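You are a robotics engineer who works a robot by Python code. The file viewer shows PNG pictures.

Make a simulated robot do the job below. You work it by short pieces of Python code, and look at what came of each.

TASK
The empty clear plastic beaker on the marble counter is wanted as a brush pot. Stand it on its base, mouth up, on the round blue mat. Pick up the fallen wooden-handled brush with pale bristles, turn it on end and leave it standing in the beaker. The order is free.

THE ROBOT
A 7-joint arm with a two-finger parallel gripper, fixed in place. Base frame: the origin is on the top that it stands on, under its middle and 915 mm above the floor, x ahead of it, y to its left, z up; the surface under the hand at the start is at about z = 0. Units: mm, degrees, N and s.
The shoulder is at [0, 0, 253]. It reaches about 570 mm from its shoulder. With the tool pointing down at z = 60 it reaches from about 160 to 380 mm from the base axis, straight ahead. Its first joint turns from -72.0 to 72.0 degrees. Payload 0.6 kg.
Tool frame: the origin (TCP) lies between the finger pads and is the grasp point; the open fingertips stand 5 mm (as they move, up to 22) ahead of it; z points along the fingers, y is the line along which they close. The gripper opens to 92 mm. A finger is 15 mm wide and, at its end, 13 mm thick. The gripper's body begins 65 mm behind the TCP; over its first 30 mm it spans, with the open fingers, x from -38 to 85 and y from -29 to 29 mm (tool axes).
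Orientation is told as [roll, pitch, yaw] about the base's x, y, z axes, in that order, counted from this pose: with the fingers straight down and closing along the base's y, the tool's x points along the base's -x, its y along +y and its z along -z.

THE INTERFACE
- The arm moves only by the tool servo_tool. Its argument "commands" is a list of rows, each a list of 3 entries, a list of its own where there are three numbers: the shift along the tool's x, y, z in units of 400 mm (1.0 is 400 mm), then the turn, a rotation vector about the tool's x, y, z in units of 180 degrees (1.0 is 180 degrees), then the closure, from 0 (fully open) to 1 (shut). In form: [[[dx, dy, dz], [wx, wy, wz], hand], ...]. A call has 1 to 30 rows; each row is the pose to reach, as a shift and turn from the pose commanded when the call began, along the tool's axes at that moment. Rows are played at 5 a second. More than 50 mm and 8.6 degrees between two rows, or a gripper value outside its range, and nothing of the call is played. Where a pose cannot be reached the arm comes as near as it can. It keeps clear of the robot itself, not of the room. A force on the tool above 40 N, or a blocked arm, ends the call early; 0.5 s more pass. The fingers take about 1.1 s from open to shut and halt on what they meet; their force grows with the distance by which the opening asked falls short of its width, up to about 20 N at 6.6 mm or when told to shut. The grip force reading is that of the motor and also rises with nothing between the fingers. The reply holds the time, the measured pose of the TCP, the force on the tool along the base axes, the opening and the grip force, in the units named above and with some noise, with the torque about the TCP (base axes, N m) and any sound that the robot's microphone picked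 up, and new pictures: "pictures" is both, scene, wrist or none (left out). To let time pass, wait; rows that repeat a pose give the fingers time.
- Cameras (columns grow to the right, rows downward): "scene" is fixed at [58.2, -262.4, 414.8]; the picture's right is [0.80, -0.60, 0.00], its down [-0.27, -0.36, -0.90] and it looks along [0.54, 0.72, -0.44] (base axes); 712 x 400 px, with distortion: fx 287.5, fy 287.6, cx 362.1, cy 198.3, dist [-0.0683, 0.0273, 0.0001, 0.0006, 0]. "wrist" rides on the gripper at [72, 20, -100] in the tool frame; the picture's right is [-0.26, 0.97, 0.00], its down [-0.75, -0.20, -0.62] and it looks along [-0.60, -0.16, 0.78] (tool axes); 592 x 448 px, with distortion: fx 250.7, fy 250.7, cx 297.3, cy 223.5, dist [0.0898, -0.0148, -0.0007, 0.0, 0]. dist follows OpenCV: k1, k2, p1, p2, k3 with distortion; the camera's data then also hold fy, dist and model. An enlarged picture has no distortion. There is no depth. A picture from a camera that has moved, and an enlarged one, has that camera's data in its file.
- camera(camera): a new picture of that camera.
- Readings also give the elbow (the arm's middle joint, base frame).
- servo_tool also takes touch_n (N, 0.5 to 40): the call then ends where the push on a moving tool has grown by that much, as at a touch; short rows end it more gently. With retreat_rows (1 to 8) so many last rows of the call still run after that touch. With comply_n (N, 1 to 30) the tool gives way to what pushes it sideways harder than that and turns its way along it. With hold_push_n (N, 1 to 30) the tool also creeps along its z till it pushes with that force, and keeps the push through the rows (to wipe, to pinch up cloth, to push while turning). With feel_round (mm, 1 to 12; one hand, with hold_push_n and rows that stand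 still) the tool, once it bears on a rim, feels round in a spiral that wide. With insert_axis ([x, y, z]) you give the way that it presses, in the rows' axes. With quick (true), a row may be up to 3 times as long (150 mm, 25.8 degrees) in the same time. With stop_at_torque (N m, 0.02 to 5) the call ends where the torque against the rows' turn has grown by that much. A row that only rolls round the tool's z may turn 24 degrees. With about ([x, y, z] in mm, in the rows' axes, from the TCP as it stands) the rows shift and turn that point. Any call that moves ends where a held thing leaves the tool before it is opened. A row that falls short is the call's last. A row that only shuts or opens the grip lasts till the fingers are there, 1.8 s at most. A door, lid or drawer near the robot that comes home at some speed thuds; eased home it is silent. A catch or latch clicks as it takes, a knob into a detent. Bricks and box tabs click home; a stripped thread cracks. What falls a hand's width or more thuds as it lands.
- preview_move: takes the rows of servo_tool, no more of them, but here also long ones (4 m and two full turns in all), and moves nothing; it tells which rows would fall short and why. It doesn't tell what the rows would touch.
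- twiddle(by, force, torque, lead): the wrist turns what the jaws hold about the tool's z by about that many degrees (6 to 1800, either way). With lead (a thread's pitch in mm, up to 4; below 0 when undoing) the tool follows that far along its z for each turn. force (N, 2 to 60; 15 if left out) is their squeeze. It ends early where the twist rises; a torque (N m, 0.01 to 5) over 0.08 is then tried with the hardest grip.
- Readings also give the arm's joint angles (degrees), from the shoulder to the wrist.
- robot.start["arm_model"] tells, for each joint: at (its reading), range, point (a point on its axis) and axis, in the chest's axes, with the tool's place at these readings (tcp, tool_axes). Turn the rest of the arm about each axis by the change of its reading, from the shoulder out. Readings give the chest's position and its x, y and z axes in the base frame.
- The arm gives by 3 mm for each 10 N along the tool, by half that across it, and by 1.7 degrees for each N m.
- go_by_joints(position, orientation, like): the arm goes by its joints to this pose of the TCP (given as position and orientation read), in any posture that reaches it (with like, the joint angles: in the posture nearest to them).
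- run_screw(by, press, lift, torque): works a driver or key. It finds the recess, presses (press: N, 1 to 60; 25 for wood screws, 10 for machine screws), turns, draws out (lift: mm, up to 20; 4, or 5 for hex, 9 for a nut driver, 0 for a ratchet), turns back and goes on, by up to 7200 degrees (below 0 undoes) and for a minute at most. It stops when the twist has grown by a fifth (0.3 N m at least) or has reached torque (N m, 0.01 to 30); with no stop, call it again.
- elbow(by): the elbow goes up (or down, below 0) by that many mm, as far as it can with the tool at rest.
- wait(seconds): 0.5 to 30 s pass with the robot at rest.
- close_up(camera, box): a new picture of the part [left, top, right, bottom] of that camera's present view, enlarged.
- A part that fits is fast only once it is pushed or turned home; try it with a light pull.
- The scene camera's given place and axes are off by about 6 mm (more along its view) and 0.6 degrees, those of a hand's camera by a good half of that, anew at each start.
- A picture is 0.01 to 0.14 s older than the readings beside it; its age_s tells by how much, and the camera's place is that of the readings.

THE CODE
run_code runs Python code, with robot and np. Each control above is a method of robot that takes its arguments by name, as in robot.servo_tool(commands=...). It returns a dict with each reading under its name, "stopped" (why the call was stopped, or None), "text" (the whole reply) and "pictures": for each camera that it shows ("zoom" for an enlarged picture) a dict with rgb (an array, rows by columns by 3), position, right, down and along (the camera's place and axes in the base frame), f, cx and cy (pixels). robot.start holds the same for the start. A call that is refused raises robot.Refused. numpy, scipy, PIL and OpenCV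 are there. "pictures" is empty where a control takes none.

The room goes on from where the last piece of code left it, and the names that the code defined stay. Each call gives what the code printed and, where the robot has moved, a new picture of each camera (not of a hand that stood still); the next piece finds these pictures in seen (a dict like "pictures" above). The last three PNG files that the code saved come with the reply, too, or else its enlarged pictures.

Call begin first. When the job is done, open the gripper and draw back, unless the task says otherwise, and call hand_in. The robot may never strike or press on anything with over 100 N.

Request:
begin()

```text
The code runs in /workdir/runs/start0.
time_s: 0.0
position: [202.6, -18.5, 321.4]
orientation: [0.0, 0.1, 0.0]
ft_force: [0.0, 0.7, 0.5]
ft_torque: [-0.03, 0.0, 0.02]
opening: 91.9
grip_force: 0.0
joint angles: [4.3, -0.1, -1.0, 78.0, 0.0, 102.1, -5.3]
elbow: [23.8, -5.3, 443.1]
chest position: [0.5, 1.0, 253.1]
chest axes: [[1.0, 0.0004, 0.0], [-0.0004, 1.0, 0.0], [0.0, 0.0, 1.0]]
at 0 s; pictures: scene, wrist
```

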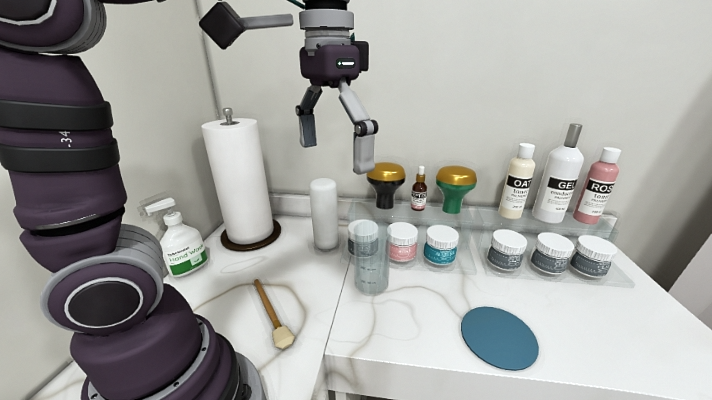

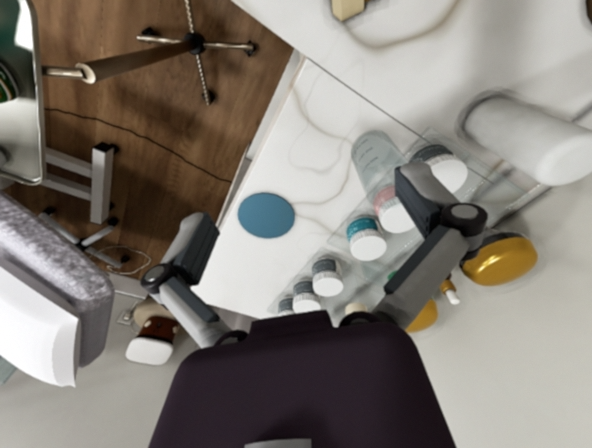

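```python
print({k:v for k,v in robot.start.items() if k not in ('pictures',)})
for k,p in robot.start['pictures'].items():
    print(k,{a:b for a,b in p.items() if a!='rgb'})
from PIL import Image
z1=robot.close_up(camera='scene',box=[320,190,440,310])
z2=robot.close_up(camera='scene',box=[220,260,340,370])
z3=robot.close_up(camera='wrist',box=[320,100,470,250])
for i,z in enumerate([z1,z2,z3]):
    p=z['pictures']['zoom'];print(p['rgb'].shape,{a:b for a,b in p.items() if a!='rgb'})
```

```text
{'stopped': None, 'text': 'time_s: 0.0\nposition: [202.6, -18.5, 321.4]\norientation: [0.0, 0.1, 0.0]\nft_force: [0.0, 0.7, 0.5]\nft_torque: [-0.03, 0.0, 0.02]\nopening: 91.9\ngrip_force: 0.0\njoint angles: [4.3, -0.1, -1.0, 78.0, 0.0, 102.1, -5.3]\nelbow: [23.8, -5.3, 443.1]\nchest position: [0.5, 1.0, 253.1]\nchest axes: [[1.0, 0.0004, 0.0], [-0.0004, 1.0, 0.0], [0.0, 0.0, 1.0]]', 'time_s': 0.0, 'position': [202.6, -18.5, 321.4], 'orientation': [0.0, 0.1, 0.0], 'ft_force': [0.0, 0.7, 0.5], 'ft_torque': [-0.03, 0.0, 0.02], 'opening': 91.9, 'grip_force': 0.0, 'joint angles': [4.3, -0.1, -1.0, 78.0, 0.0, 102.1, -5.3], 'elbow': [23.8, -5.3, 443.1], 'chest position': [0.5, 1.0, 253.1], 'chest axes': [[1.0, 0.0004, 0.0], [-0.0004, 1.0, 0.0], [0.0, 0.0, 1.0]], 'arm_model': {'at': [4.27, -0.07, -1.02, 77.95, -0.01, 102.11, -5.31], 'range': [[-69.0, 69.0], [-84.0, 118.0], [-147.0, 147.0], [2.0, 147.0], [-84.0, 84.0], [-115.0, 115.0], [-172.0, 172.0]], 'point': [[0.0, 0.0, -103.0], [0.0, 0.0, 0.0], [-0.1, 0.0, 57.0], [22.3, -2.1, 190.0], [156.7, -14.5, 242.1], [202.5, -18.8, 252.0], [202.5, -18.8, 194.0]], 'axis': [[0.0, 0.0, -1.0], [0.0744, 0.9972, 0.0], [-0.0012, 0.0001, 1.0], [0.0922, 0.9957, 0.0], [0.2089, -0.0193, -0.9777], [0.0921, 0.9957, 0.0], [0.0, 0.0, -1.0]], 'slides': [False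, False, False, False, False, False, False], 'tcp': [202.5, -18.8, 68.0], 'tool_axes': [[-1.0, -0.0004, 0.0], [-0.0004, 1.0, 0.0], [0.0, 0.0, -1.0]]}}
scene {'position': array([  58.2, -262.4,  414.8]), 'right': array([ 0.8011, -0.5986,  0.    ]), 'down': array([-0.2658, -0.3557, -0.896 ]), 'along': array([ 0.5363,  0.7178, -0.444 ]), 'f': 287.5, 'cx': 362.1, 'cy': 198.3, 'fy': 287.6, 'dist': array([-0.0683,  0.0273,  0.0001,  0.0006,  0.    ]), 'model': 'radial', 'age_s': 0.026}
wrist {'position': array([1.282e+02, 1.000e-01, 4.208e+02]), 'right': array([2.610e-01, 9.654e-01, 4.000e-04]), 'down': array([ 0.7531, -0.2039,  0.6255]), 'along': array([ 0.6039, -0.163 , -0.7802]), 'f': 250.7, 'cx': 297.3, 'cy': 223.5, 'fy': 250.7, 'dist': array([ 0.0898, -0.0148, -0.0007,  0.    ,  0.    ]), 'model': 'radial', 'age_s': 0.033}
(398, 712, 3) {'position': array([  58.2, -262.4,  414.8]), 'right': array([ 0.8011, -0.5986,  0.    ]), 'down': array([-0.2658, -0.3557, -0.896 ]), 'along': array([ 0.5363,  0.7178, -0.444 ]), 'f': 940.8, 'cx': 296.5, 'cy': 27.2, 'age_s': 0.026}
(398, 712, 3) {'position': array([  58.2, -262.4,  414.8]), 'right': array([ 0.8011, -0.5986,  0.    ]), 'down': array([-0.2658, -0.3557, -0.896 ]), 'along': array([ 0.5363,  0.7178, -0.444 ]), 'f': 989.3, 'cx': 647.1, 'cy': -213.1, 'age_s': 0.026}
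(450, 592, 3) {'position': array([1.282e+02, 1.000e-01, 4.208e+02]), 'right': array([2.610e-01, 9.654e-01, 4.000e-04]), 'down': array([ 0.7531, -0.2039,  0.6255]), 'along': array([ 0.6039, -0.163 , -0.7802]), 'f': 766.5, 'cx': 7.4, 'cy': 369.5, 'age_s': 0.033}
at 0 s; pictures: 002_zoom.png, 003_zoom.png, 004_zoom.png
```

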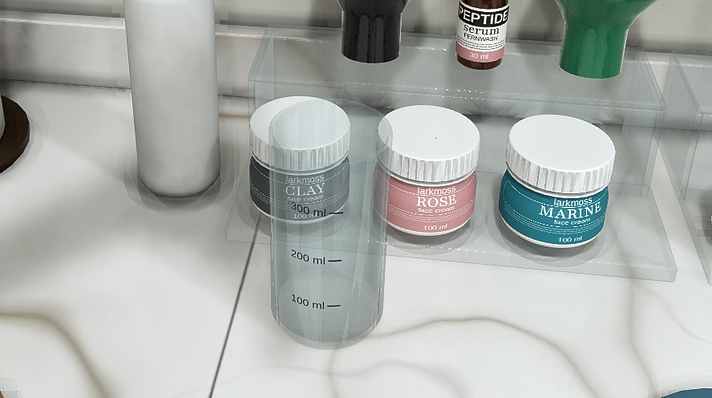

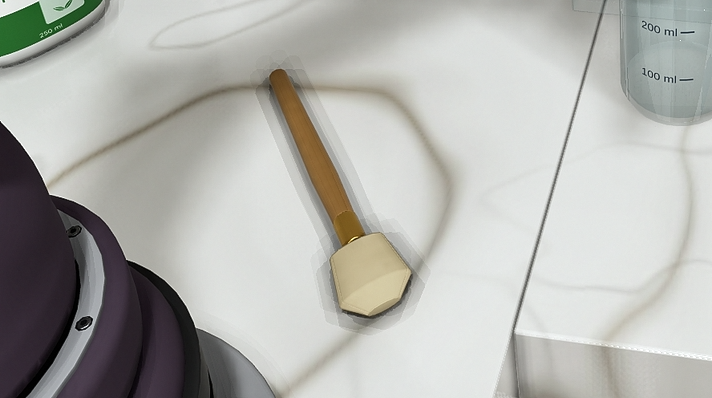

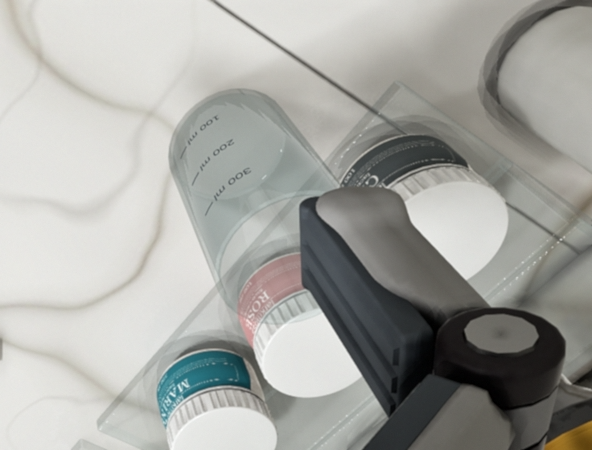

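```python
import cv2, json
from scipy.spatial.transform import Rotation as Rot
np.set_printoptions(precision=1,suppress=True,linewidth=150)
R0=np.diag([-1.,1,-1])
def ori2R(o): return Rot.from_euler('xyz',o,degrees=True).as_matrix()@R0
def R2ori(R): return Rot.from_matrix(R@R0.T).as_euler('xyz',degrees=True)
def ray(p,u,v):
    if 'dist' in p and p['dist'] is not None:
        K=np.array([[p['f'],0,p['cx']],[0,p.get('fy',p['f']),p['cy']],[0,0,1]])
        x,y=cv2.undistortPointsIter(np.array([[[u,v]]],float),K,np.array(p['dist'],float),None,None,(3,100,1e-9))[0,0]
    else:
        x,y=(u-p['cx'])/p['f'],(v-p['cy'])/p['f']
    d=x*np.array(p['right'])+y*np.array(p['down'])+np.array(p['along'])
    return np.array(p['position'],float),d/np.linalg.norm(d)
def onz(p,u,v,z=0):
    o,d=ray(p,u,v); return o+d*(z-o[2])/d[2]
def proj(p,X):
    X=np.atleast_2d(X)-p['position']
    c=np.stack([X@p['right'],X@p['down'],X@p['along']],1)
    K=np.array([[p['f'],0,p['cx']],[0,p.get('fy',p['f']),p['cy']],[0,0,1]])
    d=np.array(p['dist'],float) if 'dist' in p else np.zeros(5)
    return cv2.projectPoints(c,np.zeros(3),np.zeros(3),K,d)[0][:,0]
def tri(*rs):
    A=np.zeros((3,3));b=np.zeros(3)
    for o,d in rs:
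        M=np.eye(3)-np.outer(d,d);A+=M;b+=M@o
    X=np.linalg.solve(A,b)
    return X,[round(float(np.linalg.norm(np.cross(X-o,d))),1) for o,d in rs]
S0=robot.start['pictures']['scene'];W0=robot.start['pictures']['wrist']
Z1,Z2,Z3=[z['pictures']['zoom'] for z in (z1,z2,z3)]
print('mat',onz(S0,499.5,338),onz(W0,266,215),tri(ray(S0,499.5,338),ray(W0,266,215)))
for uv in [(461,325),(538,350),(485,307),(515,370)]: print(onz(S0,*uv))
print('beaker base',onz(Z1,327,310),onz(Z3,228,145),tri(ray(Z1,327,310),ray(Z3,228,145)))
print('beaker top',tri(ray(Z1,331,130),ray(Z3,295,265)))
print('brush',onz(Z2,277,74,6),onz(Z2,352,238,10),onz(Z2,378,305,12))
print('jars',tri(ray(Z1,428,128),ray(Z3,315,352)),tri(ray(Z1,562,138),ray(Z3,222,440)),tri(ray(Z1,299,118),ray(Z3,442,232)))
print('white cyl',tri(ray(S0,323,184),ray(W0,570,158)),onz(S0,326,245))
print('towel',onz(S0,251,236), 'soap',onz(S0,188,264))
print('corner',onz(S0,325,354),onz(W0,305,57))
```

```text
mat [ 429.1 -147.5    0. ] [ 414.8 -145.1    0. ] (array([ 420.7, -147.3,    1.2]), [5.7, 5.7])
[400.2 -91.6   0. ]
[ 457.5 -197.9   -0. ]
[469.6 -94.3   0. ]
[ 396.2 -192.     0. ]
beaker base [338.7  81.5   0. ] [328.5  76.4   0. ] (array([328.2,  73.9,   9. ]), [3.8, 3.8])
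beaker top (array([329.6,  74.4, 136. ]), [3.6, 3.6])
brush [150.8 224.5   6. ] [141.8  86.2  10. ] [137.2  43.9  12. ]
jars (array([424.5,  95.4,  88.7]), [5.6, 5.6]) (array([486.5,  40.1,  83.9]), [7.5, 7.5]) (array([366.7, 157.2,  86.9]), [6.6, 6.6])
white cyl (array([317.1, 228.9, 173.3]), [5.7, 5.7]) [333.9 254.6   0. ]
towel [196.7 404.4   0. ] soap [ 43. 376.   0.]
corner [183.7   2.9   0. ] [174.1  -1.2   0. ]
at 0 s; pictures: none, as the robot has not moved
```

```python
state={'r':robot.start}
def upd(r):
    state['r']=r; return r
def pose():
    r=state['r']; return np.array(r['position'],float),ori2R(r['orientation'])
def brief(r):
    print('t',r['time_s'],'pos',r['position'],'ori',r['orientation'],'F',r['ft_force'],'T',r['ft_torque'],'open',r['opening'],'grip',r['grip_force'],'\n  q',r['joint angles'],'elbow',r['elbow'],'stopped',r['stopped'])
    ex=[l for l in r['text'].split('\n') if not l.startswith(('time_s','position','orientation','ft_','opening','grip_force','joint angles','elbow','chest'))]
    if ex: print('  ',ex)
state['hand']=0.0
def mkrows(wps,hand=None,step=25,astep=5,start=None):
    p0,Ra=start if start is not None else pose()
    hand=state['hand'] if hand is None else hand
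    rows=[];pp,Rp=p0,Ra
    for p,R in wps:
        p=np.array(p,float)
        R=np.array(R,float)
        if R.shape==(3,): R=ori2R(R)
        rv=Rot.from_matrix(Rp.T@R).as_rotvec()
        n=int(max(1,np.ceil(np.linalg.norm(p-pp)/step),np.ceil(np.degrees(np.linalg.norm(rv))/astep)))
        for i in range(1,n+1):
            s=i/n
            pi=pp+(p-pp)*s;Ri=Rp@Rot.from_rotvec(rv*s).as_matrix()
            rows.append([(Ra.T@(pi-p0)/400).tolist(),(Rot.from_matrix(Ra.T@Ri).as_rotvec()/np.pi).tolist(),float(hand)])
        pp,Rp=p,R
    return rows
def move(p,R,hand=None,step=25,astep=5,pictures='none',**kw):
    if hand is not None: state['hand']=hand
    rows=mkrows([(p,R)],hand,step,astep)
    while len(rows)>30:
        r=upd(robot.servo_tool(commands=rows[:25],pictures='none',**kw))
        if r['stopped']: brief(r); return r
        rows=mkrows([(p,R)],hand,step,astep)
    r=upd(robot.servo_tool(commands=rows,pictures=pictures,**kw)); brief(r); return r
def prev(wps):
    rows=mkrows(wps,step=150,astep=30)
    r=robot.preview_move(commands=rows); print(r['text']); return r
views=[W0]
def snap():
    r=robot.camera(camera='wrist'); p=r['pictures']['wrist']; p['tcp']=pose(); views.append(p); return p
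r=move([250,55,270],[0,0,12])
W1=snap()
z=robot.close_up(camera='wrist',box=[200,100,400,300]);ZW1=z['pictures']['zoom']
```

```text
t 1.6 pos [249.7, 54.7, 269.9] ori [-0.2, 0.2, 12.1] F [-0.3, 1.9, 0.3] T [0.01, 0.03, 0.01] open 91.9 grip 0.1 
  q [-11.8, 13.7, -0.6, 76.6, -5.4, 90.0, 4.7] elbow [63.5, 11.7, 431.1] stopped None
   ["joints allow a turn about the tool's z of: [250.0, -250.0]"]
at 2 s; pictures: scene, wrist, 007_zoom.png
```

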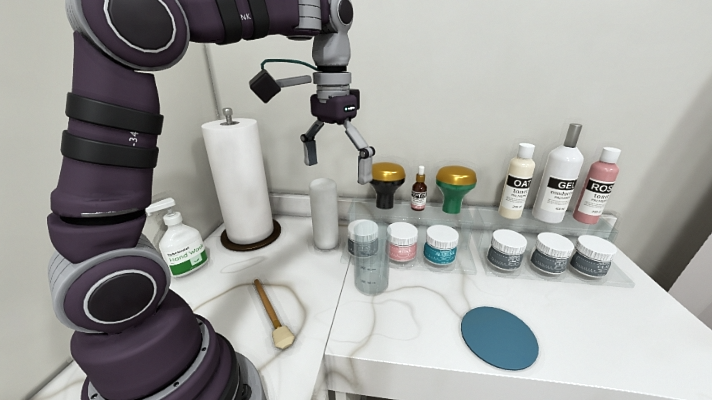

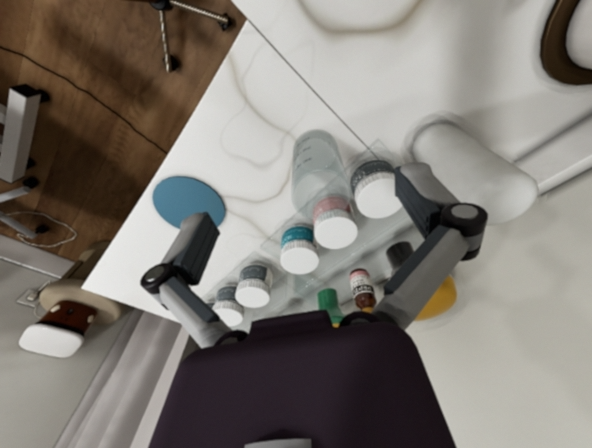

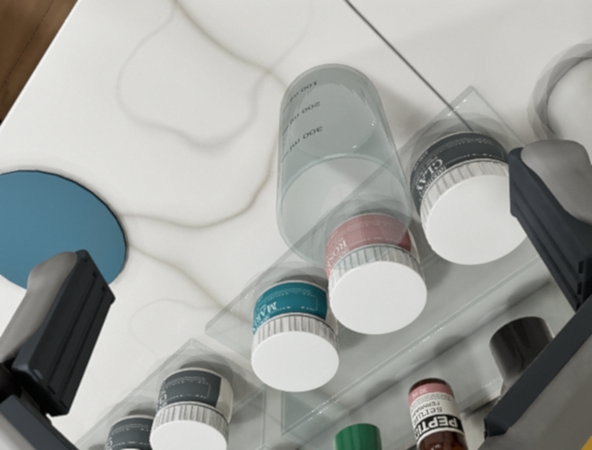

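```python
r=move([300,-100,230],[0,0,-15])
W2=snap()
z=robot.close_up(camera='wrist',box=[220,130,420,330]);ZW2=z['pictures']['zoom']
Image.fromarray(W2['rgb']).resize((1184,896),Image.LANCZOS).save('w2.png')
Image.fromarray(ZW2['rgb']).save('zw2.png')
```

```text
t 3.6 pos [300.7, -100.5, 227.9] ori [0.4, -0.2, -15.0] F [-0.3, 0.4, -0.2] T [0.02, -0.01, 0.02] open 91.9 grip 0.2 
  q [19.7, 34.3, 0.5, 58.0, -5.1, 87.4, 0.9] elbow [117.0, -44.6, 393.9] stopped None
   ["joints allow a turn about the tool's z of: [240.0, -230.0]"]
at 4 s; pictures: scene, wrist, w2.png, zw2.png
```

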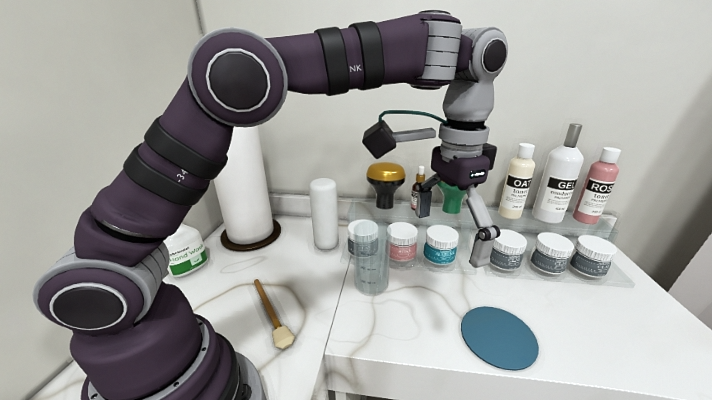

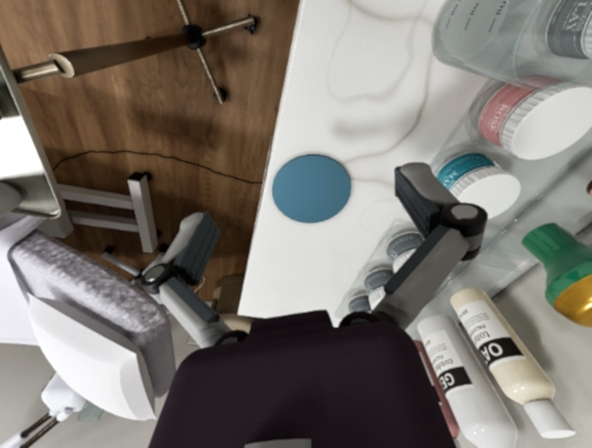

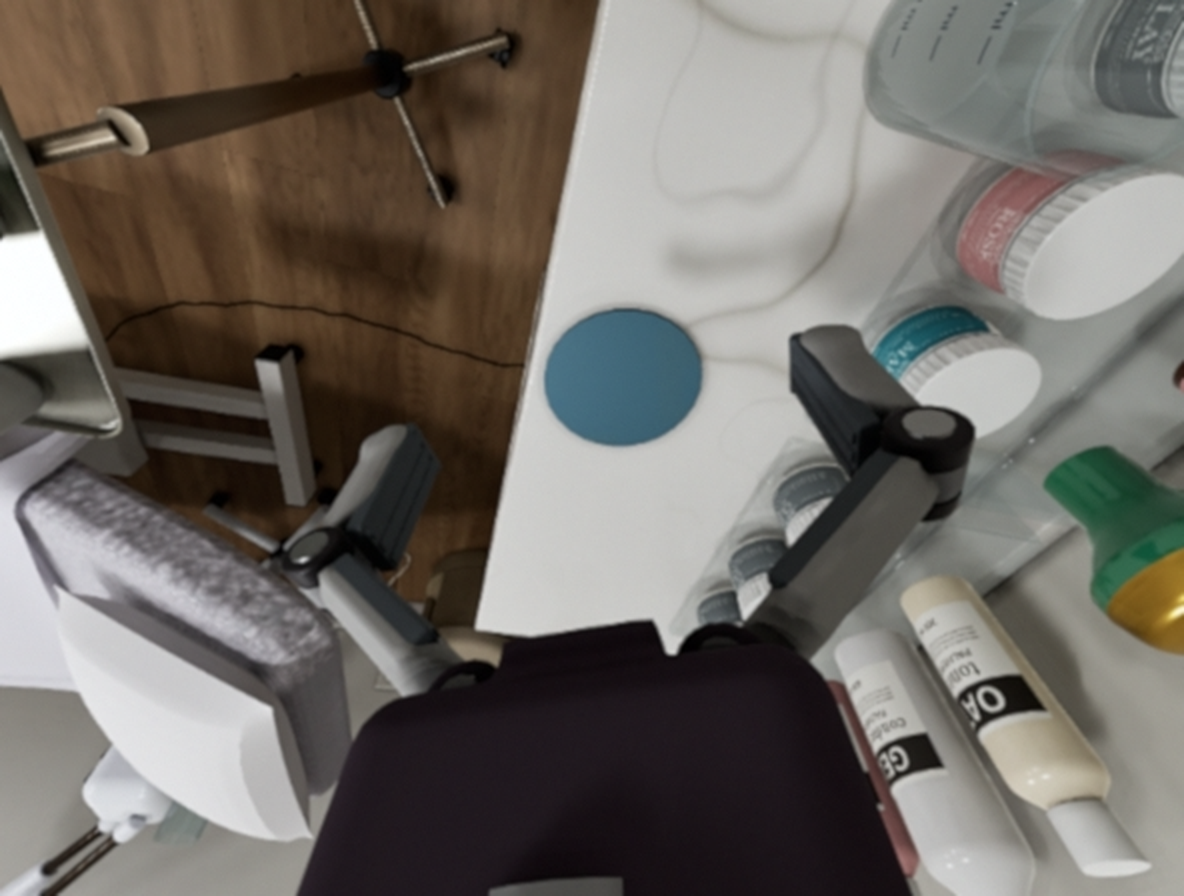

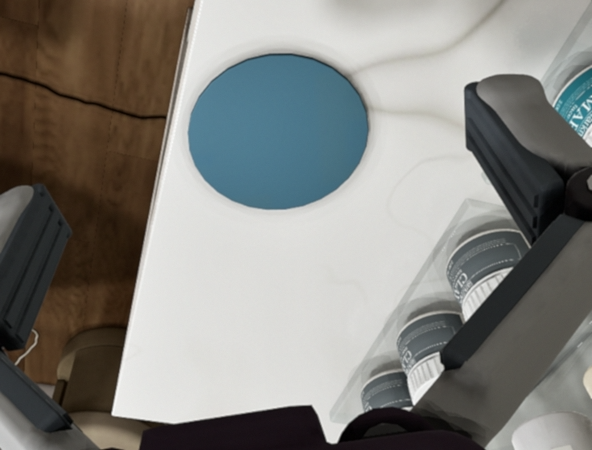

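```python
from scipy.optimize import least_squares
def matcontour(p):
    hsv=cv2.cvtColor(p['rgb'],cv2.COLOR_RGB2HSV)
    m=((hsv[...,0]>92)&(hsv[...,0]<110)&(hsv[...,1]>70)).astype(np.uint8)
    cs,_=cv2.findContours(m,cv2.RETR_EXTERNAL,cv2.CHAIN_APPROX_NONE)
    return max(cs,key=cv2.contourArea)[:,0].astype(float)
def fitc(P):
    f=lambda x:np.hypot(P[:,0]-x[0],P[:,1]-x[1])-x[2]
    s=least_squares(f,[*P[:,:2].mean(0),40],loss='cauchy');return s.x,np.std(s.fun)
for n,p in [('S0',S0),('W0',W0),('W1',W1),('W2',W2),('ZW2',ZW2)]:
    c=matcontour(p)
    for zz in (2,):
        print(n,zz,fitc(np.array([onz(p,*uv,zz) for uv in c])))
r=move([230,40,260],[0,0,30])
r=move([150,130,200],[0,0,75])
W3=snap()
```

```text
S0 2 (array([ 431. , -142.8,   60.1]), np.float64(0.6024004445646132))
W0 2 (array([ 417.5, -145.8,   56.6]), np.float64(0.718056594317799))
W1 2 (array([ 419.1, -146.2,   57.6]), np.float64(12.948858566599156))
W2 2 (array([ 419.7, -143.4,   57.6]), np.float64(0.46655298612660867))
ZW2 2 (array([ 420.5, -143.5,   59. ]), np.float64(0.23959889434959883))
t 6.1 pos [230.0, 39.6, 262.0] ori [-0.1, -0.1, 30.1] F [-0.1, 0.4, -0.2] T [-0.04, -0.06, -0.01] open 91.9 grip 0.0 
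  q [-15.7, 6.1, -8.1, 88.7, -8.9, 85.1, -13.6] elbow [42.2, 6.3, 435.5] stopped None
   ["joints allow a turn about the tool's z of: [260.0, -220.0]"]
t 8.4 pos [150.6, 131.4, 198.7] ori [0.0, 0.1, 74.7] F [-0.3, -0.1, -0.2] T [0.01, -0.02, 0.0] open 91.9 grip 0.1 
  q [-38.5, -1.2, 2.6, 116.7, 0.1, 64.7, -33.6] elbow [14.6, 13.0, 441.6] stopped None
   ["joints allow a turn about the tool's z of: [200.0, -130.0]"]
at 8 s; pictures: scene, wrist
```

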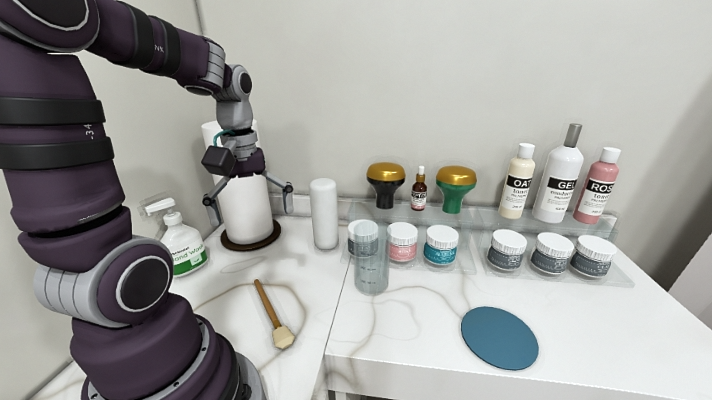

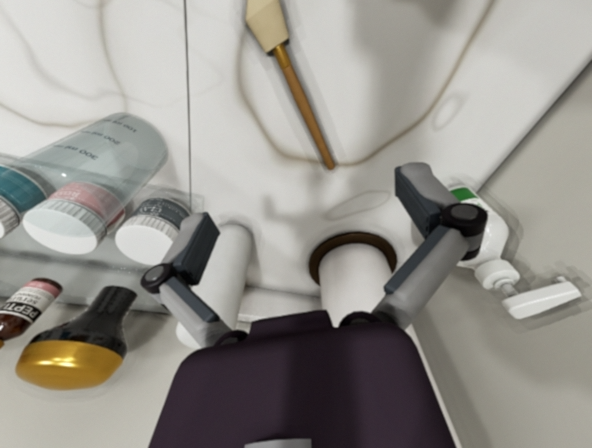

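```python
ZW3b=robot.close_up(camera='wrist',box=[0,90,190,250])['pictures']['zoom']
ZW3=robot.close_up(camera='wrist',box=[190,0,400,180])['pictures']['zoom']
r=move([160,85,170],[0,0,75])
W4=snap()
ZW4=robot.close_up(camera='wrist',box=[180,0,430,230])['pictures']['zoom']
```

```text
t 9.6 pos [160.3, 84.2, 169.9] ori [0.2, 0.0, 75.2] F [0.7, -0.2, -1.2] T [0.01, -0.02, 0.01] open 91.9 grip 0.1 
  q [-31.6, -3.0, -3.7, 127.9, 0.2, 55.2, -47.4] elbow [11.0, 2.4, 444.1] stopped None
   ["joints allow a turn about the tool's z of: [220.0, -120.0]"]
at 10 s; pictures: scene, wrist, 017_zoom.png, 018_zoom.png, 021_zoom.png
```

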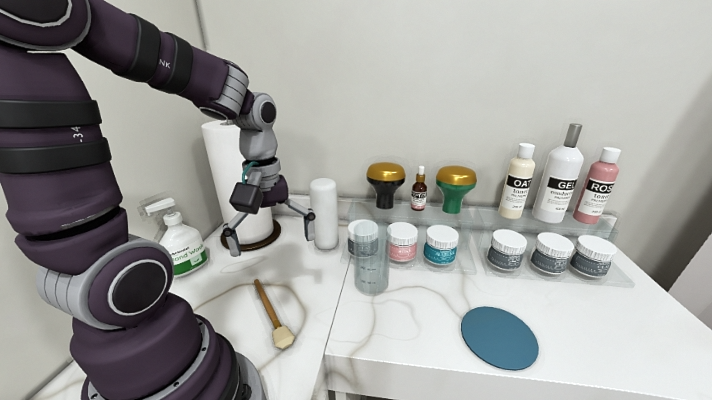

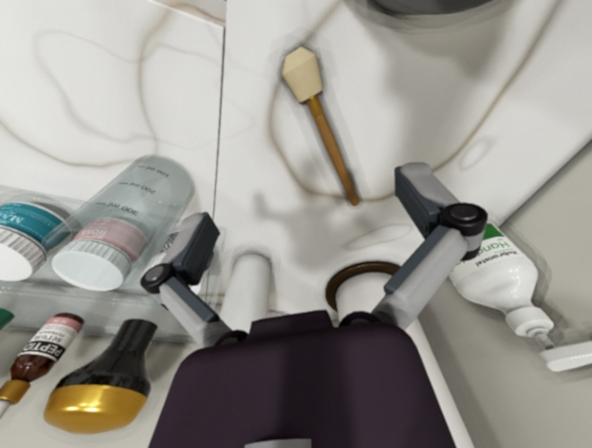

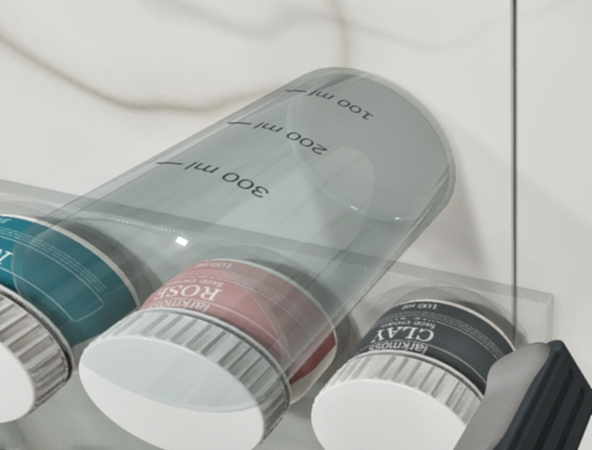

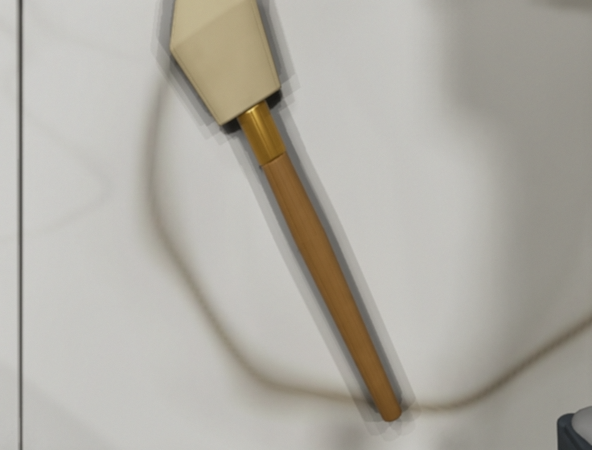

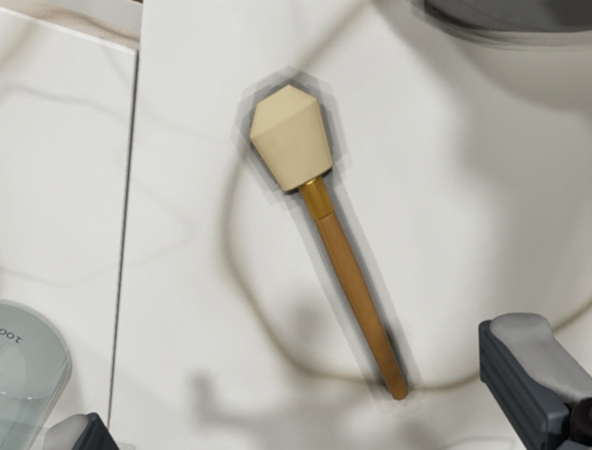

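```python
obs={
'tip':[(Z2,276,71),(ZW3,393,417),(ZW4,400,396)],
'fer':[(Z2,344,215),(ZW3,275,161),(ZW4,325,217)],
'corner':[(Z2,515,333),(W0,305,57),(W1,247,19),(ZW4,137,50)],
'tray':[(Z1,225,237),(Z3,397,82),(ZW1,472,87),(ZW3b,553,293)],
't100':[(Z1,340,306),(Z3,180,158),(ZW3b,287,90)],
't300':[(Z1,343,213),(Z3,205,216),(ZW3b,157,164)],
'rose':[(Z1,428,128),(ZW1,379,298),(ZW3b,170,393),(W4,84,270)],
'marine':[(Z1,562,138),(ZW1,294,360),(W2,488,193),(W0,369,247)],
'clay':[(Z1,299,118),(ZW1,470,220),(W3,145,245)],
}
for n,p in [('S0',S0),('W0',W0),('ZW2',ZW2)]:
    x,_=fitc(np.array([onz(p,*uv,2) for uv in matcontour(p)]))
    obs.setdefault('mat',[]).append((p,*proj(p,[x[0],x[1],2])[0]))
isS=lambda p:abs(p['position'][2]-414.8)<.01 and abs(p['position'][1]+262.4)<.01
def corr(p,x):
    q=dict(p);A=np.stack([p['right'],p['down'],p['along']],1)
    d=x[:6] if isS(p) else x[6:12]
    q['position']=p['position']+A@d[:3]
    B=A@Rot.from_rotvec(np.radians(d[3:])).as_matrix()
    q['right'],q['down'],q['along']=B.T
    return q
names=list(obs)
X0=np.array([tri(*[ray(*o) for o in obs[n]])[0] for n in names])
def res(x):
    out=list(x[:12]/np.array([4,4,6,.5,.5,.5,2,2,3.5,.3,.3,.3]))
    for i,n in enumerate(names):
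        X=x[12+3*i:15+3*i]
        for p,u,v in obs[n]:
            o,d=ray(corr(p,x),u,v)
            out+=list(np.cross(X-o,d)/1.2)
    out.append((x[12+3*names.index('corner')+2]-0)/1.5)
    out.append((x[12+3*names.index('mat')+2]-3)/2)
    return np.array(out)
s=least_squares(res,np.r_[np.zeros(12),X0.ravel()],loss='soft_l1')
CAL=s.x[:12].copy();print(np.round(CAL,2).tolist())
for i,n in enumerate(names): print(n,X0[i],s.x[12+3*i:15+3*i],tri(*[ray(corr(p,CAL),u,v) for p,u,v in obs[n]])[1])
C=lambda p:corr(p,CAL)
```

```text
[-0.5, 0.74, 4.56, -0.59, 0.01, -0.12, 0.06, 4.42, -0.07, -0.17, 0.22, -0.03]
tip [145.8 199.7  27. ] [149.3 219.    4.5] [0.4, 0.8, 1.1]
fer [140.1  91.9  19.6] [142.4  99.2   5.3] [0.7, 0.8, 0.3]
corner [177.   -0.7   7. ] [180.9   0.3  -0.6] [0.7, 2.1, 1.1, 0.6]
tray [312.7 162.5  12.9] [322.9 170.8  -1.6] [1.2, 0.6, 1.2, 0.7]
t100 [311.8  43.1  42.7] [319.3  46.2  33.7] [0.3, 0.3, 0.5]
t300 [312.7  43.3 105.5] [319.6  46.1  99. ] [0.6, 0.2, 0.7]
rose [429.8  97.6  80.7] [437.5 102.3  76.3] [0.9, 3.2, 1.5, 3.7]
marine [484.8  42.6  81.8] [494.9  44.9  76.5] [3.4, 1.5, 4.1, 0.8]
clay [366.4 153.2  87.2] [375.8 160.1  78.2] [0.3, 2.0, 1.8]
mat [ 417.7 -144.     9. ] [ 425.1 -145.3    3.2] [0.4, 0.9, 1.1]
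at 10 s; pictures: none, as the robot has not moved
```

```python
def circ(c,r,z,n=90):
    t=np.linspace(0,2*np.pi,n);return np.stack([c[0]+r*np.cos(t),c[1]+r*np.sin(t),np.full(n,z)],1)
def overlay(p,curves,sc=1,cal=True):
    im=cv2.resize(p['rgb'],None,fx=sc,fy=sc,interpolation=cv2.INTER_CUBIC)
    for cv in curves:
        uv=(proj(C(p) if cal else p,cv)+.5)*sc-.5
        for u,v in uv: 
            if abs(u)<1e4 and abs(v)<1e4: cv2.circle(im,(int(round(u)),int(round(v))),1,(255,0,0),-1)
    return im
top={ 'Z1':(Z1,[(269,128),(300,99),(330,99),(393,137)]),'ZW1':(ZW1,[(276,215),(300,171),(345,153),(395,173),(412,212),(297,258)]),'ZW3b':(ZW3b,[(14,270),(40,226),(180,411),(240,410),(289,370),(100,378)])}
bot={'Z1':(Z1,[(273,318),(297,342),(327,349),(360,341),(383,312)]),'ZW1':(ZW1,[(281,105),(300,75),(330,64),(362,74),(380,100)]),'ZW3b':(ZW3b,[(330,68),(385,80),(430,115),(455,170)]),'Z3':(Z3,[(170,145),(190,105),(235,88),(270,100)])}
def rb(x):
    o=[]
    for D,z,r in ((top,x[2],x[3]),(bot,1,x[4])):
        for p,pts in D.values():
            for uv in pts:
                P=onz(C(p),*uv,z);o.append(np.hypot(P[0]-x[0],P[1]-x[1])-r)
    return np.array(o)
s=least_squares(rb,[333,77,135,33,33],loss='soft_l1');print(s.x,s.fun)
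B=s.x
ims=[overlay(p,[circ(B,B[3],B[2]),circ(B,B[4],1)]) for p in (Z1,ZW1,ZW3b,Z3)]
ims=[cv2.copyMakeBorder(i,0,450-i.shape[0],0,712-i.shape[1],cv2.BORDER_CONSTANT) for i in ims]
Image.fromarray(np.vstack([np.hstack(ims[:2]),np.hstack(ims[2:])])).save('ov.png')
for n,p in [('S0',S0),('W0',W0),('W2',W2),('ZW2',ZW2)]:
    print(n,fitc(np.array([onz(C(p),*uv,3) for uv in matcontour(p)])))
for uv in [(290,85),(250,135),(318,98),(284,191),(333,168),(300,187),(322,178),(316,221),(334,213),(335,272),(358,265),(392,396),(407,392)]:
    print(uv,onz(C(ZW4),*uv,7))
```

```text
[335.9  77.  130.   34.1  33.5] [ 0.6  0.2 -4.6 -0.3  0.2 -0.2  0.7 -0.8 -0.2  1.2 -0.7 -0.9  1.2 -0.3  0.3  0.6  1.5  1.7  1.5  0.2 -0.2  0.1 -0.6 -0.8 -0.7  0.6 -0.6 -1.3 -1.2
 -0.2 -0.1  1.8  0.5 -0.5]
S0 (array([ 425., -145.,   59.]), np.float64(0.5323247585336256))
W0 (array([ 424.5, -145.9,   57. ]), np.float64(0.7135412090047931))
W2 (array([ 425.7, -145. ,   58.1]), np.float64(0.46644694116287666))
ZW2 (array([ 426.5, -145. ,   59.5]), np.float64(0.25179858471091393))
(290, 85) [131.  43.   7.]
(250, 135) [155.5  50.3   7. ]
(318, 98) [122.8  53.    7. ]
(284, 191) [153.8  78.1   7. ]
(333, 168) [129.2  80.8   7. ]
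(300, 187) [146.4  80.3   7. ]
(322, 178) [135.6  82.    7. ]
(316, 221) [146.9  97.9   7. ]
(334, 213) [137.6  98.9   7. ]
(335, 272) [150.1 125.6   7. ]
(358, 265) [138.1 128.2   7. ]
(392, 396) [154.  213.6   7. ]
(407, 392) [144.9 215.4   7. ]
at 10 s; pictures: ov.png
```

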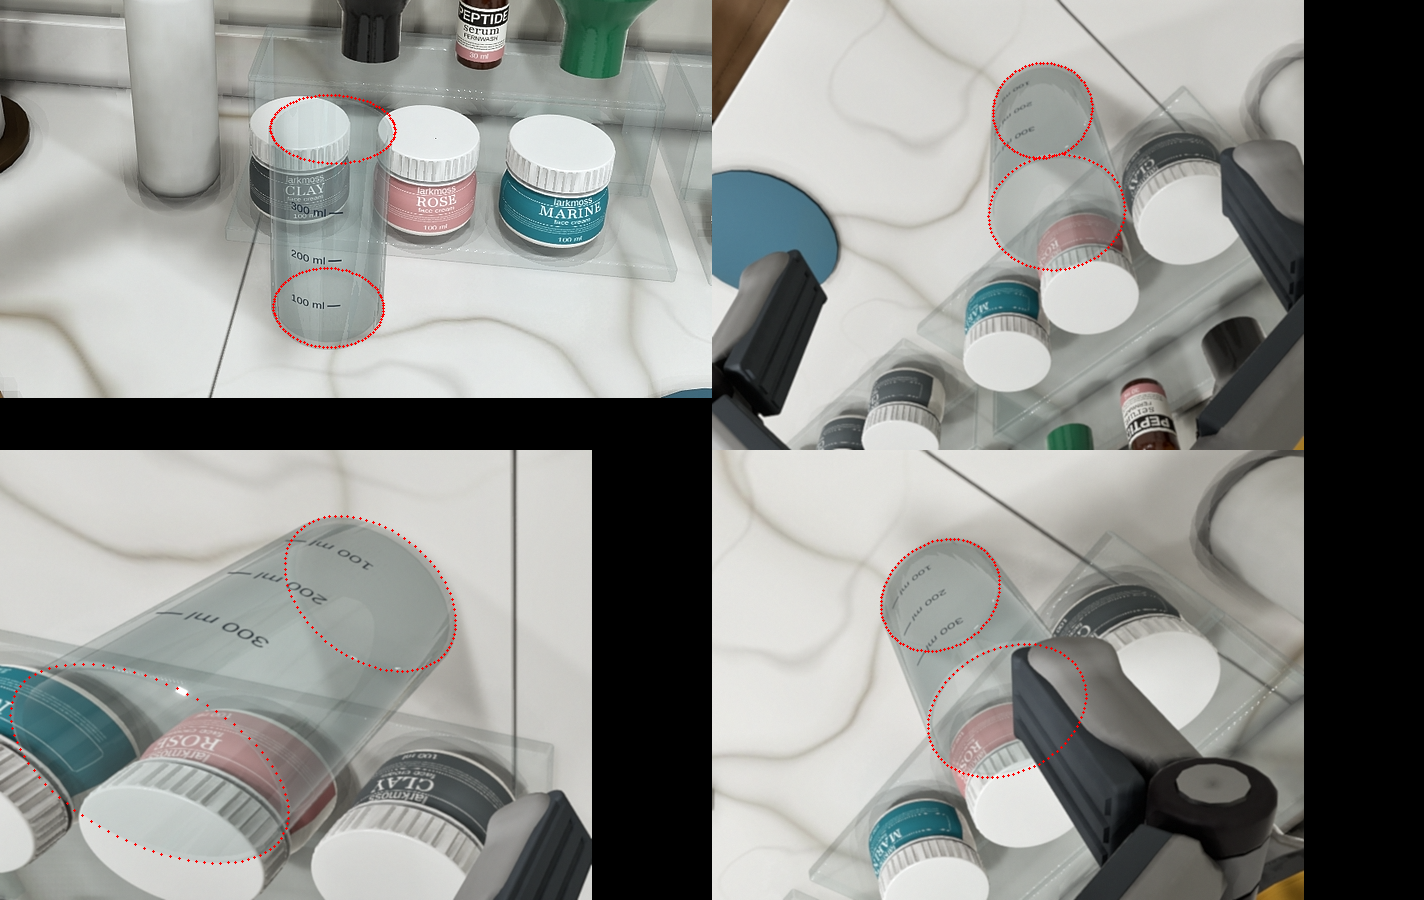

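```python
def grip(h,n=1,pictures='none'):
    state['hand']=h
    r=upd(robot.servo_tool(commands=[[[0,0,0],[0,0,0],h]]*n,pictures=pictures));print('hand',h,'open',r['opening'],'grip',r['grip_force'],r['position'],r['ft_force'],r['stopped']);return r
def zoom(cam,box): return robot.close_up(camera=cam,box=box)['pictures']['zoom']
def tp(pts):
    p,R=pose();return p+np.atleast_2d(pts)@R.T
ims=[];FZ=[]
for h in (0.27,0.7,0.87,1.0):
    grip(h,3)
    zs=zoom('scene',[200,170,320,280]);zw=zoom('wrist',[200,130,420,330])
    FZ.append((h,state['r']['opening'],zs,zw,pose()))
    w=state['r']['opening']/2
    pts=tp([[x,y,z] for x in (-7.5,7.5) for y in (-w,w) for z in (0,10,20)])
    ims.append(np.hstack([cv2.copyMakeBorder(overlay(zs,[pts]),0,52,0,0,cv2.BORDER_CONSTANT)[:450],overlay(zw,[pts])[:450]]))
Image.fromarray(np.vstack(ims[:2])).save('f1.png');Image.fromarray(np.vstack(ims[2:])).save('f2.png')
```

```text
hand 0.27 open 66.7 grip 0.0 [160.3, 84.2, 169.9] [-0.1, -0.6, -0.7] None
hand 0.7 open 28.1 grip 0.1 [160.3, 84.2, 169.9] [-0.4, 0.0, -0.9] None
hand 0.87 open 12.1 grip 0.0 [160.3, 84.2, 169.9] [0.5, 0.1, 0.5] None
hand 1.0 open 0.1 grip 15.8 [160.3, 84.2, 169.9] [-0.3, 0.4, 0.6] None
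at 15 s; pictures: scene, wrist, f1.png, f2.png
```

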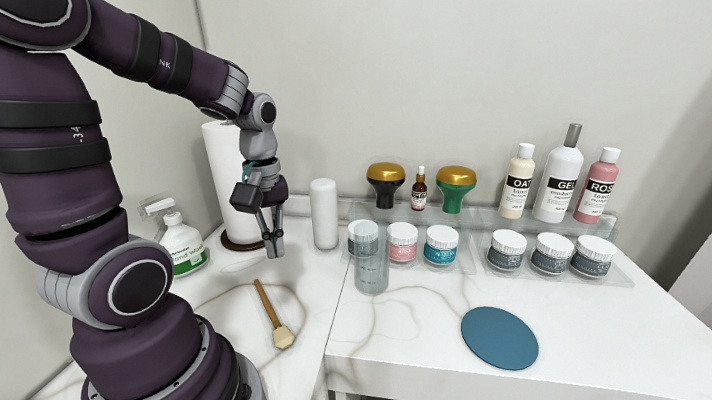

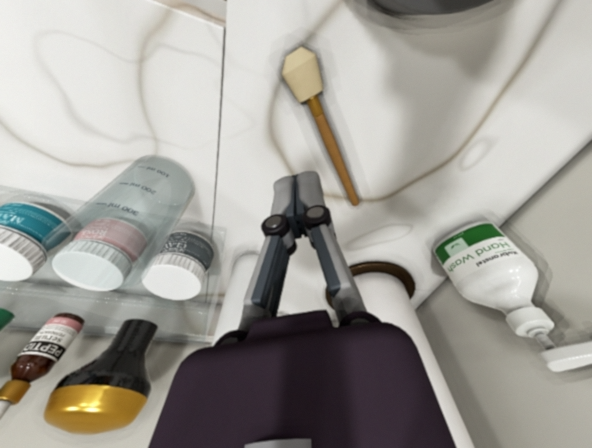

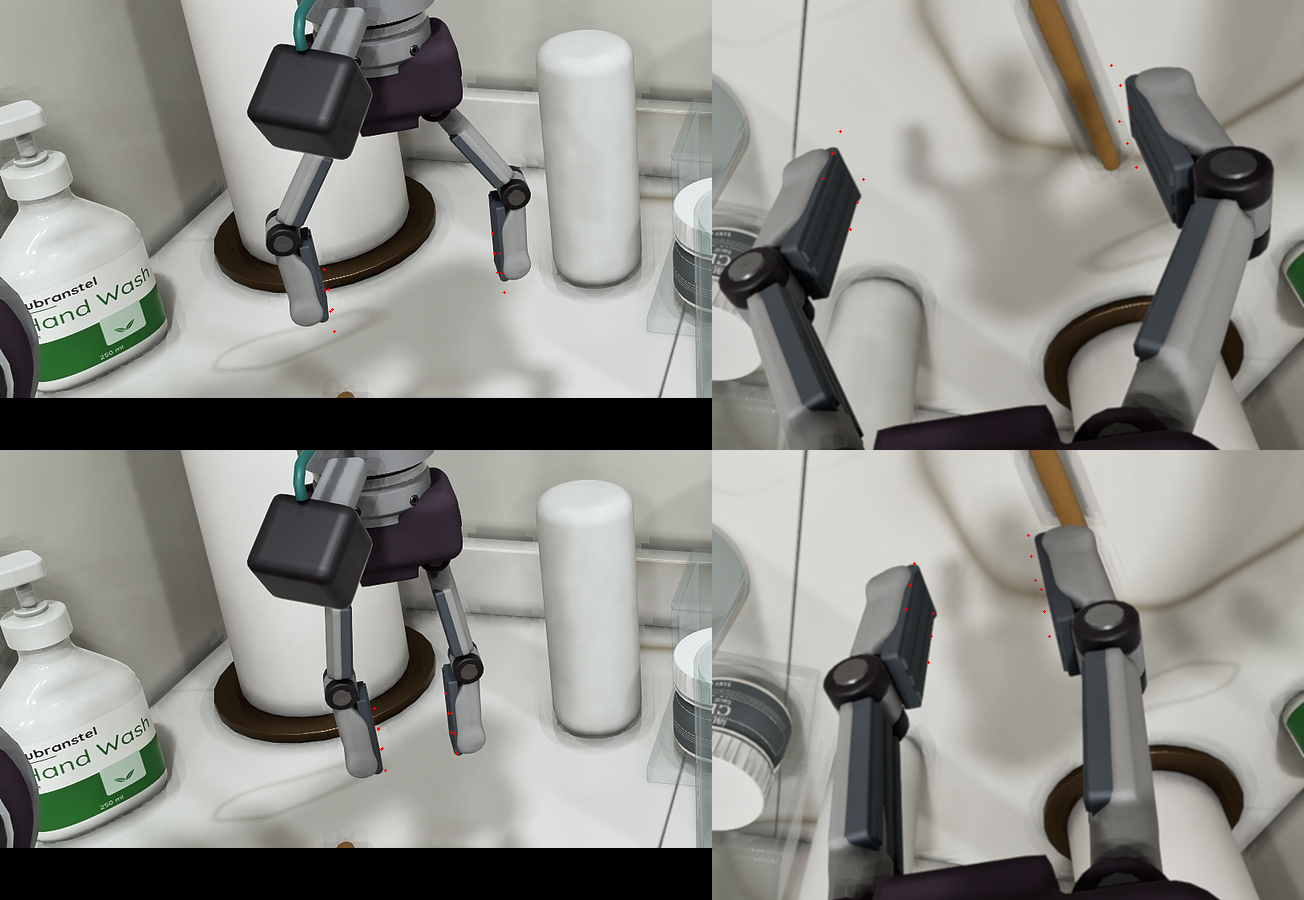

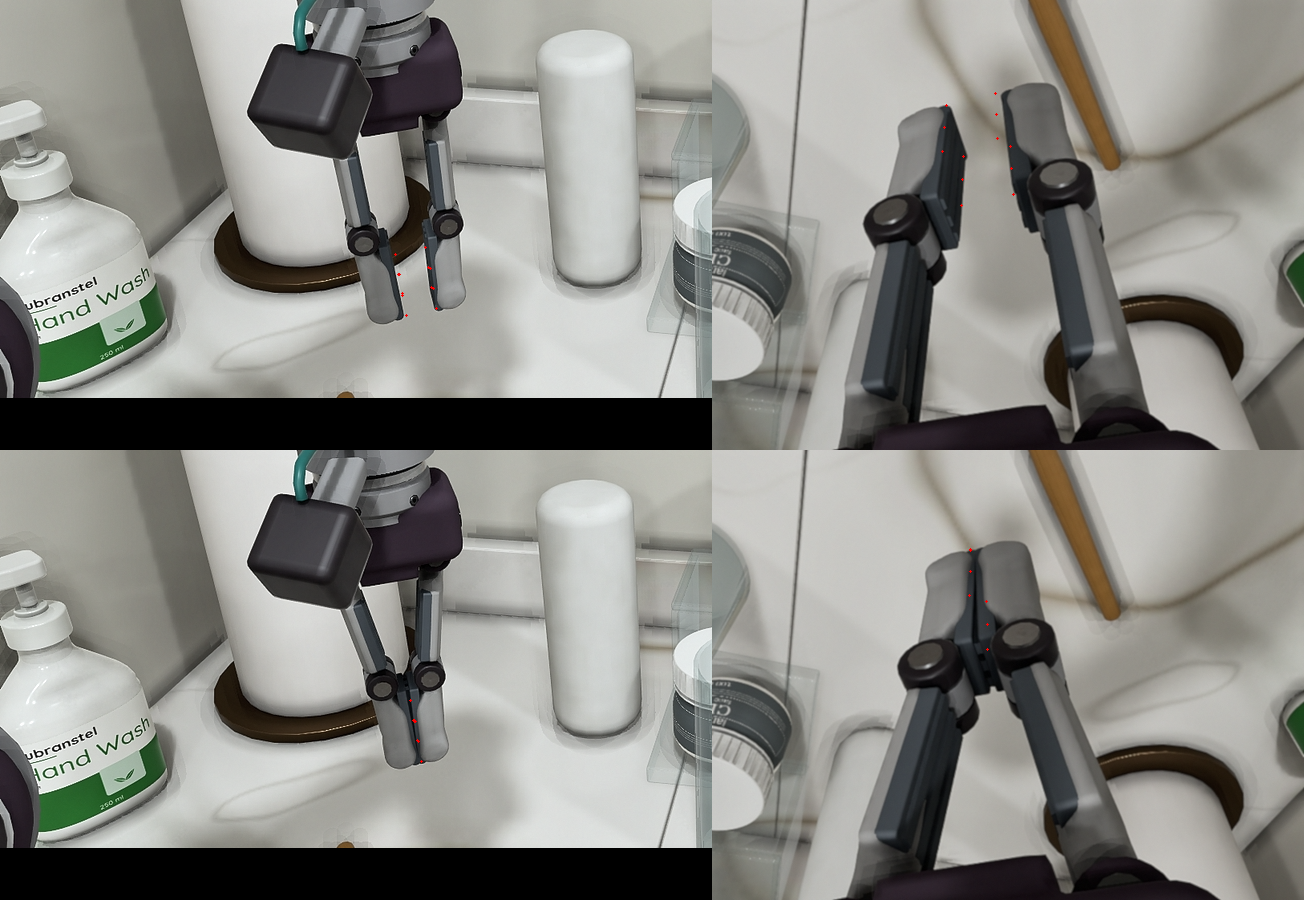

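```python
grip(0,3)
RB=ori2R([0,-40,13]);GB=np.array([335.5,77,108])
pre=GB-RB[:,2]*85
RM=ori2R([0,-40,-19])
print(pre)
prev([([230,60,230],[0,0,20]),(pre+[0,0,30],RB),(pre,RB),(GB,RB),(GB+[0,0,40],RB),([350,-40,150],[0,-40,-5]),([424,-145,150],RM),([424,-145,110],RM)])
move([230,60,230],[0,0,20])
move(pre+[0,0,20],RB)
move(pre,RB)
ZB=zoom('wrist',[160,80,440,340])
Image.fromarray(overlay(ZB,[circ(B,B[3],B[2]),circ(B,B[4],1)],2)).save('ov.png')
```

```text
hand 0 open 91.9 grip 0.0 [160.3, 84.2, 169.9] [0.0, 0.3, 0.6] None
[282.3  64.7 173.1]
every row is in reach
t 19.5 pos [228.7, 60.1, 229.7] ori [-0.2, 0.1, 20.0] F [-0.1, -1.0, 0.0] T [-0.02, 0.01, 0.0] open 91.9 grip 0.1 
  q [-21.6, 7.7, -8.2, 96.6, -3.7, 75.8, -2.9] elbow [44.4, 16.8, 436.8] stopped None
   ["joints allow a turn about the tool's z of: [220.0, -210.0]"]
t 21.8 pos [281.2, 65.4, 193.1] ori [0.6, -40.0, 12.8] F [0.2, -0.1, -0.9] T [-0.01, 0.0, 0.01] open 91.9 grip 0.2 
  q [-21.3, -2.7, -8.5, 134.1, -0.1, 8.6, -0.2] elbow [14.3, -0.4, 445.6] stopped None
   ["joints allow a turn about the tool's z of: [170.0, -170.0]"]
t 22.6 pos [283.2, 63.8, 174.5] ori [-0.5, -40.0, 12.7] F [0.8, -0.2, -1.0] T [0.02, 0.02, 0.03] open 91.9 grip 0.0 
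  q [-21.5, 2.1, -8.3, 136.3, 0.5, 1.6, 0.5] elbow [30.1, 9.2, 444.0] stopped None
   ["joints allow a turn about the tool's z of: [170.0, -170.0]"]
at 23 s; pictures: scene, wrist, ov.png
```

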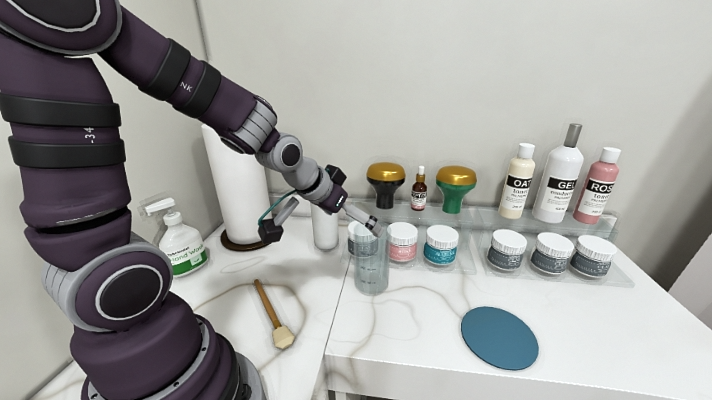

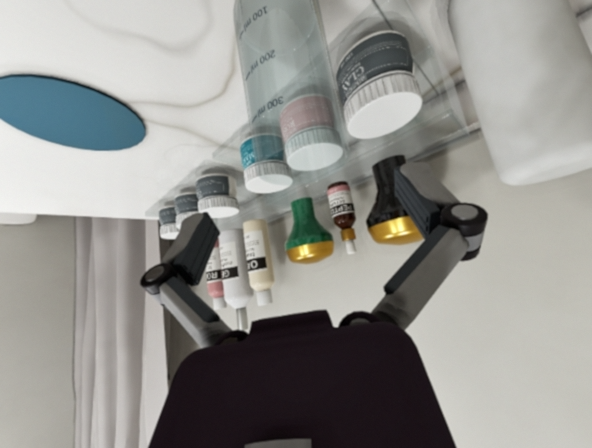

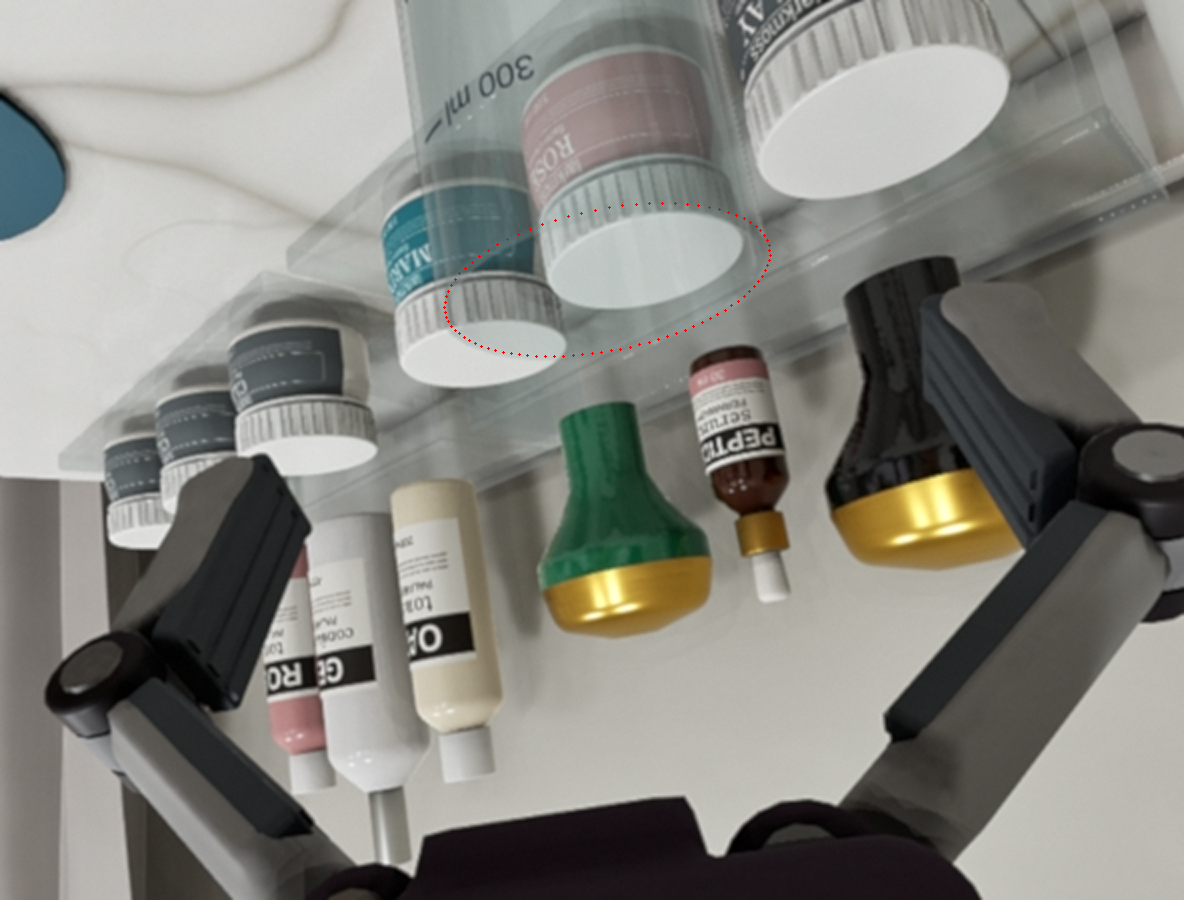

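```python
GB=np.array([336,75.3,106])
move(GB-RB[:,2]*40,RB,step=15)
move(GB,RB,step=8,touch_n=4)
ZB=zoom('wrist',[130,60,470,340]);ZS=zoom('scene',[310,180,440,310])
Bc=[336,75.3]
Image.fromarray(overlay(ZB,[circ(Bc,34,128),circ(Bc,34,1)],1)).save('ov.png')
Image.fromarray(overlay(ZS,[circ(Bc,34,128),circ(Bc,34,1)],1)).save('ov2.png')
```

```text
t 23.8 pos [312.2, 69.4, 135.4] ori [0.1, -39.9, 13.4] F [0.3, -0.7, -0.5] T [0.04, -0.02, 0.03] open 91.9 grip 0.0 
  q [-19.2, 18.5, -8.8, 129.8, -4.0, -8.1, -0.6] elbow [79.1, 25.0, 424.1] stopped None
   ["joints allow a turn about the tool's z of: [170.0, -170.0]"]
t 25.7 pos [333.5, 77.4, 108.8] ori [0.3, -39.9, 12.8] F [-0.6, 0.1, 0.3] T [-0.01, 0.0, 0.01] open 91.9 grip 0.0 
  q [-21.8, 30.6, -11.4, 121.6, -5.3, -11.7, 2.0] elbow [106.0, 38.3, 402.9] stopped None
   ["joints allow a turn about the tool's z of: [170.0, -180.0]"]
at 26 s; pictures: scene, wrist, ov.png, ov2.png
```

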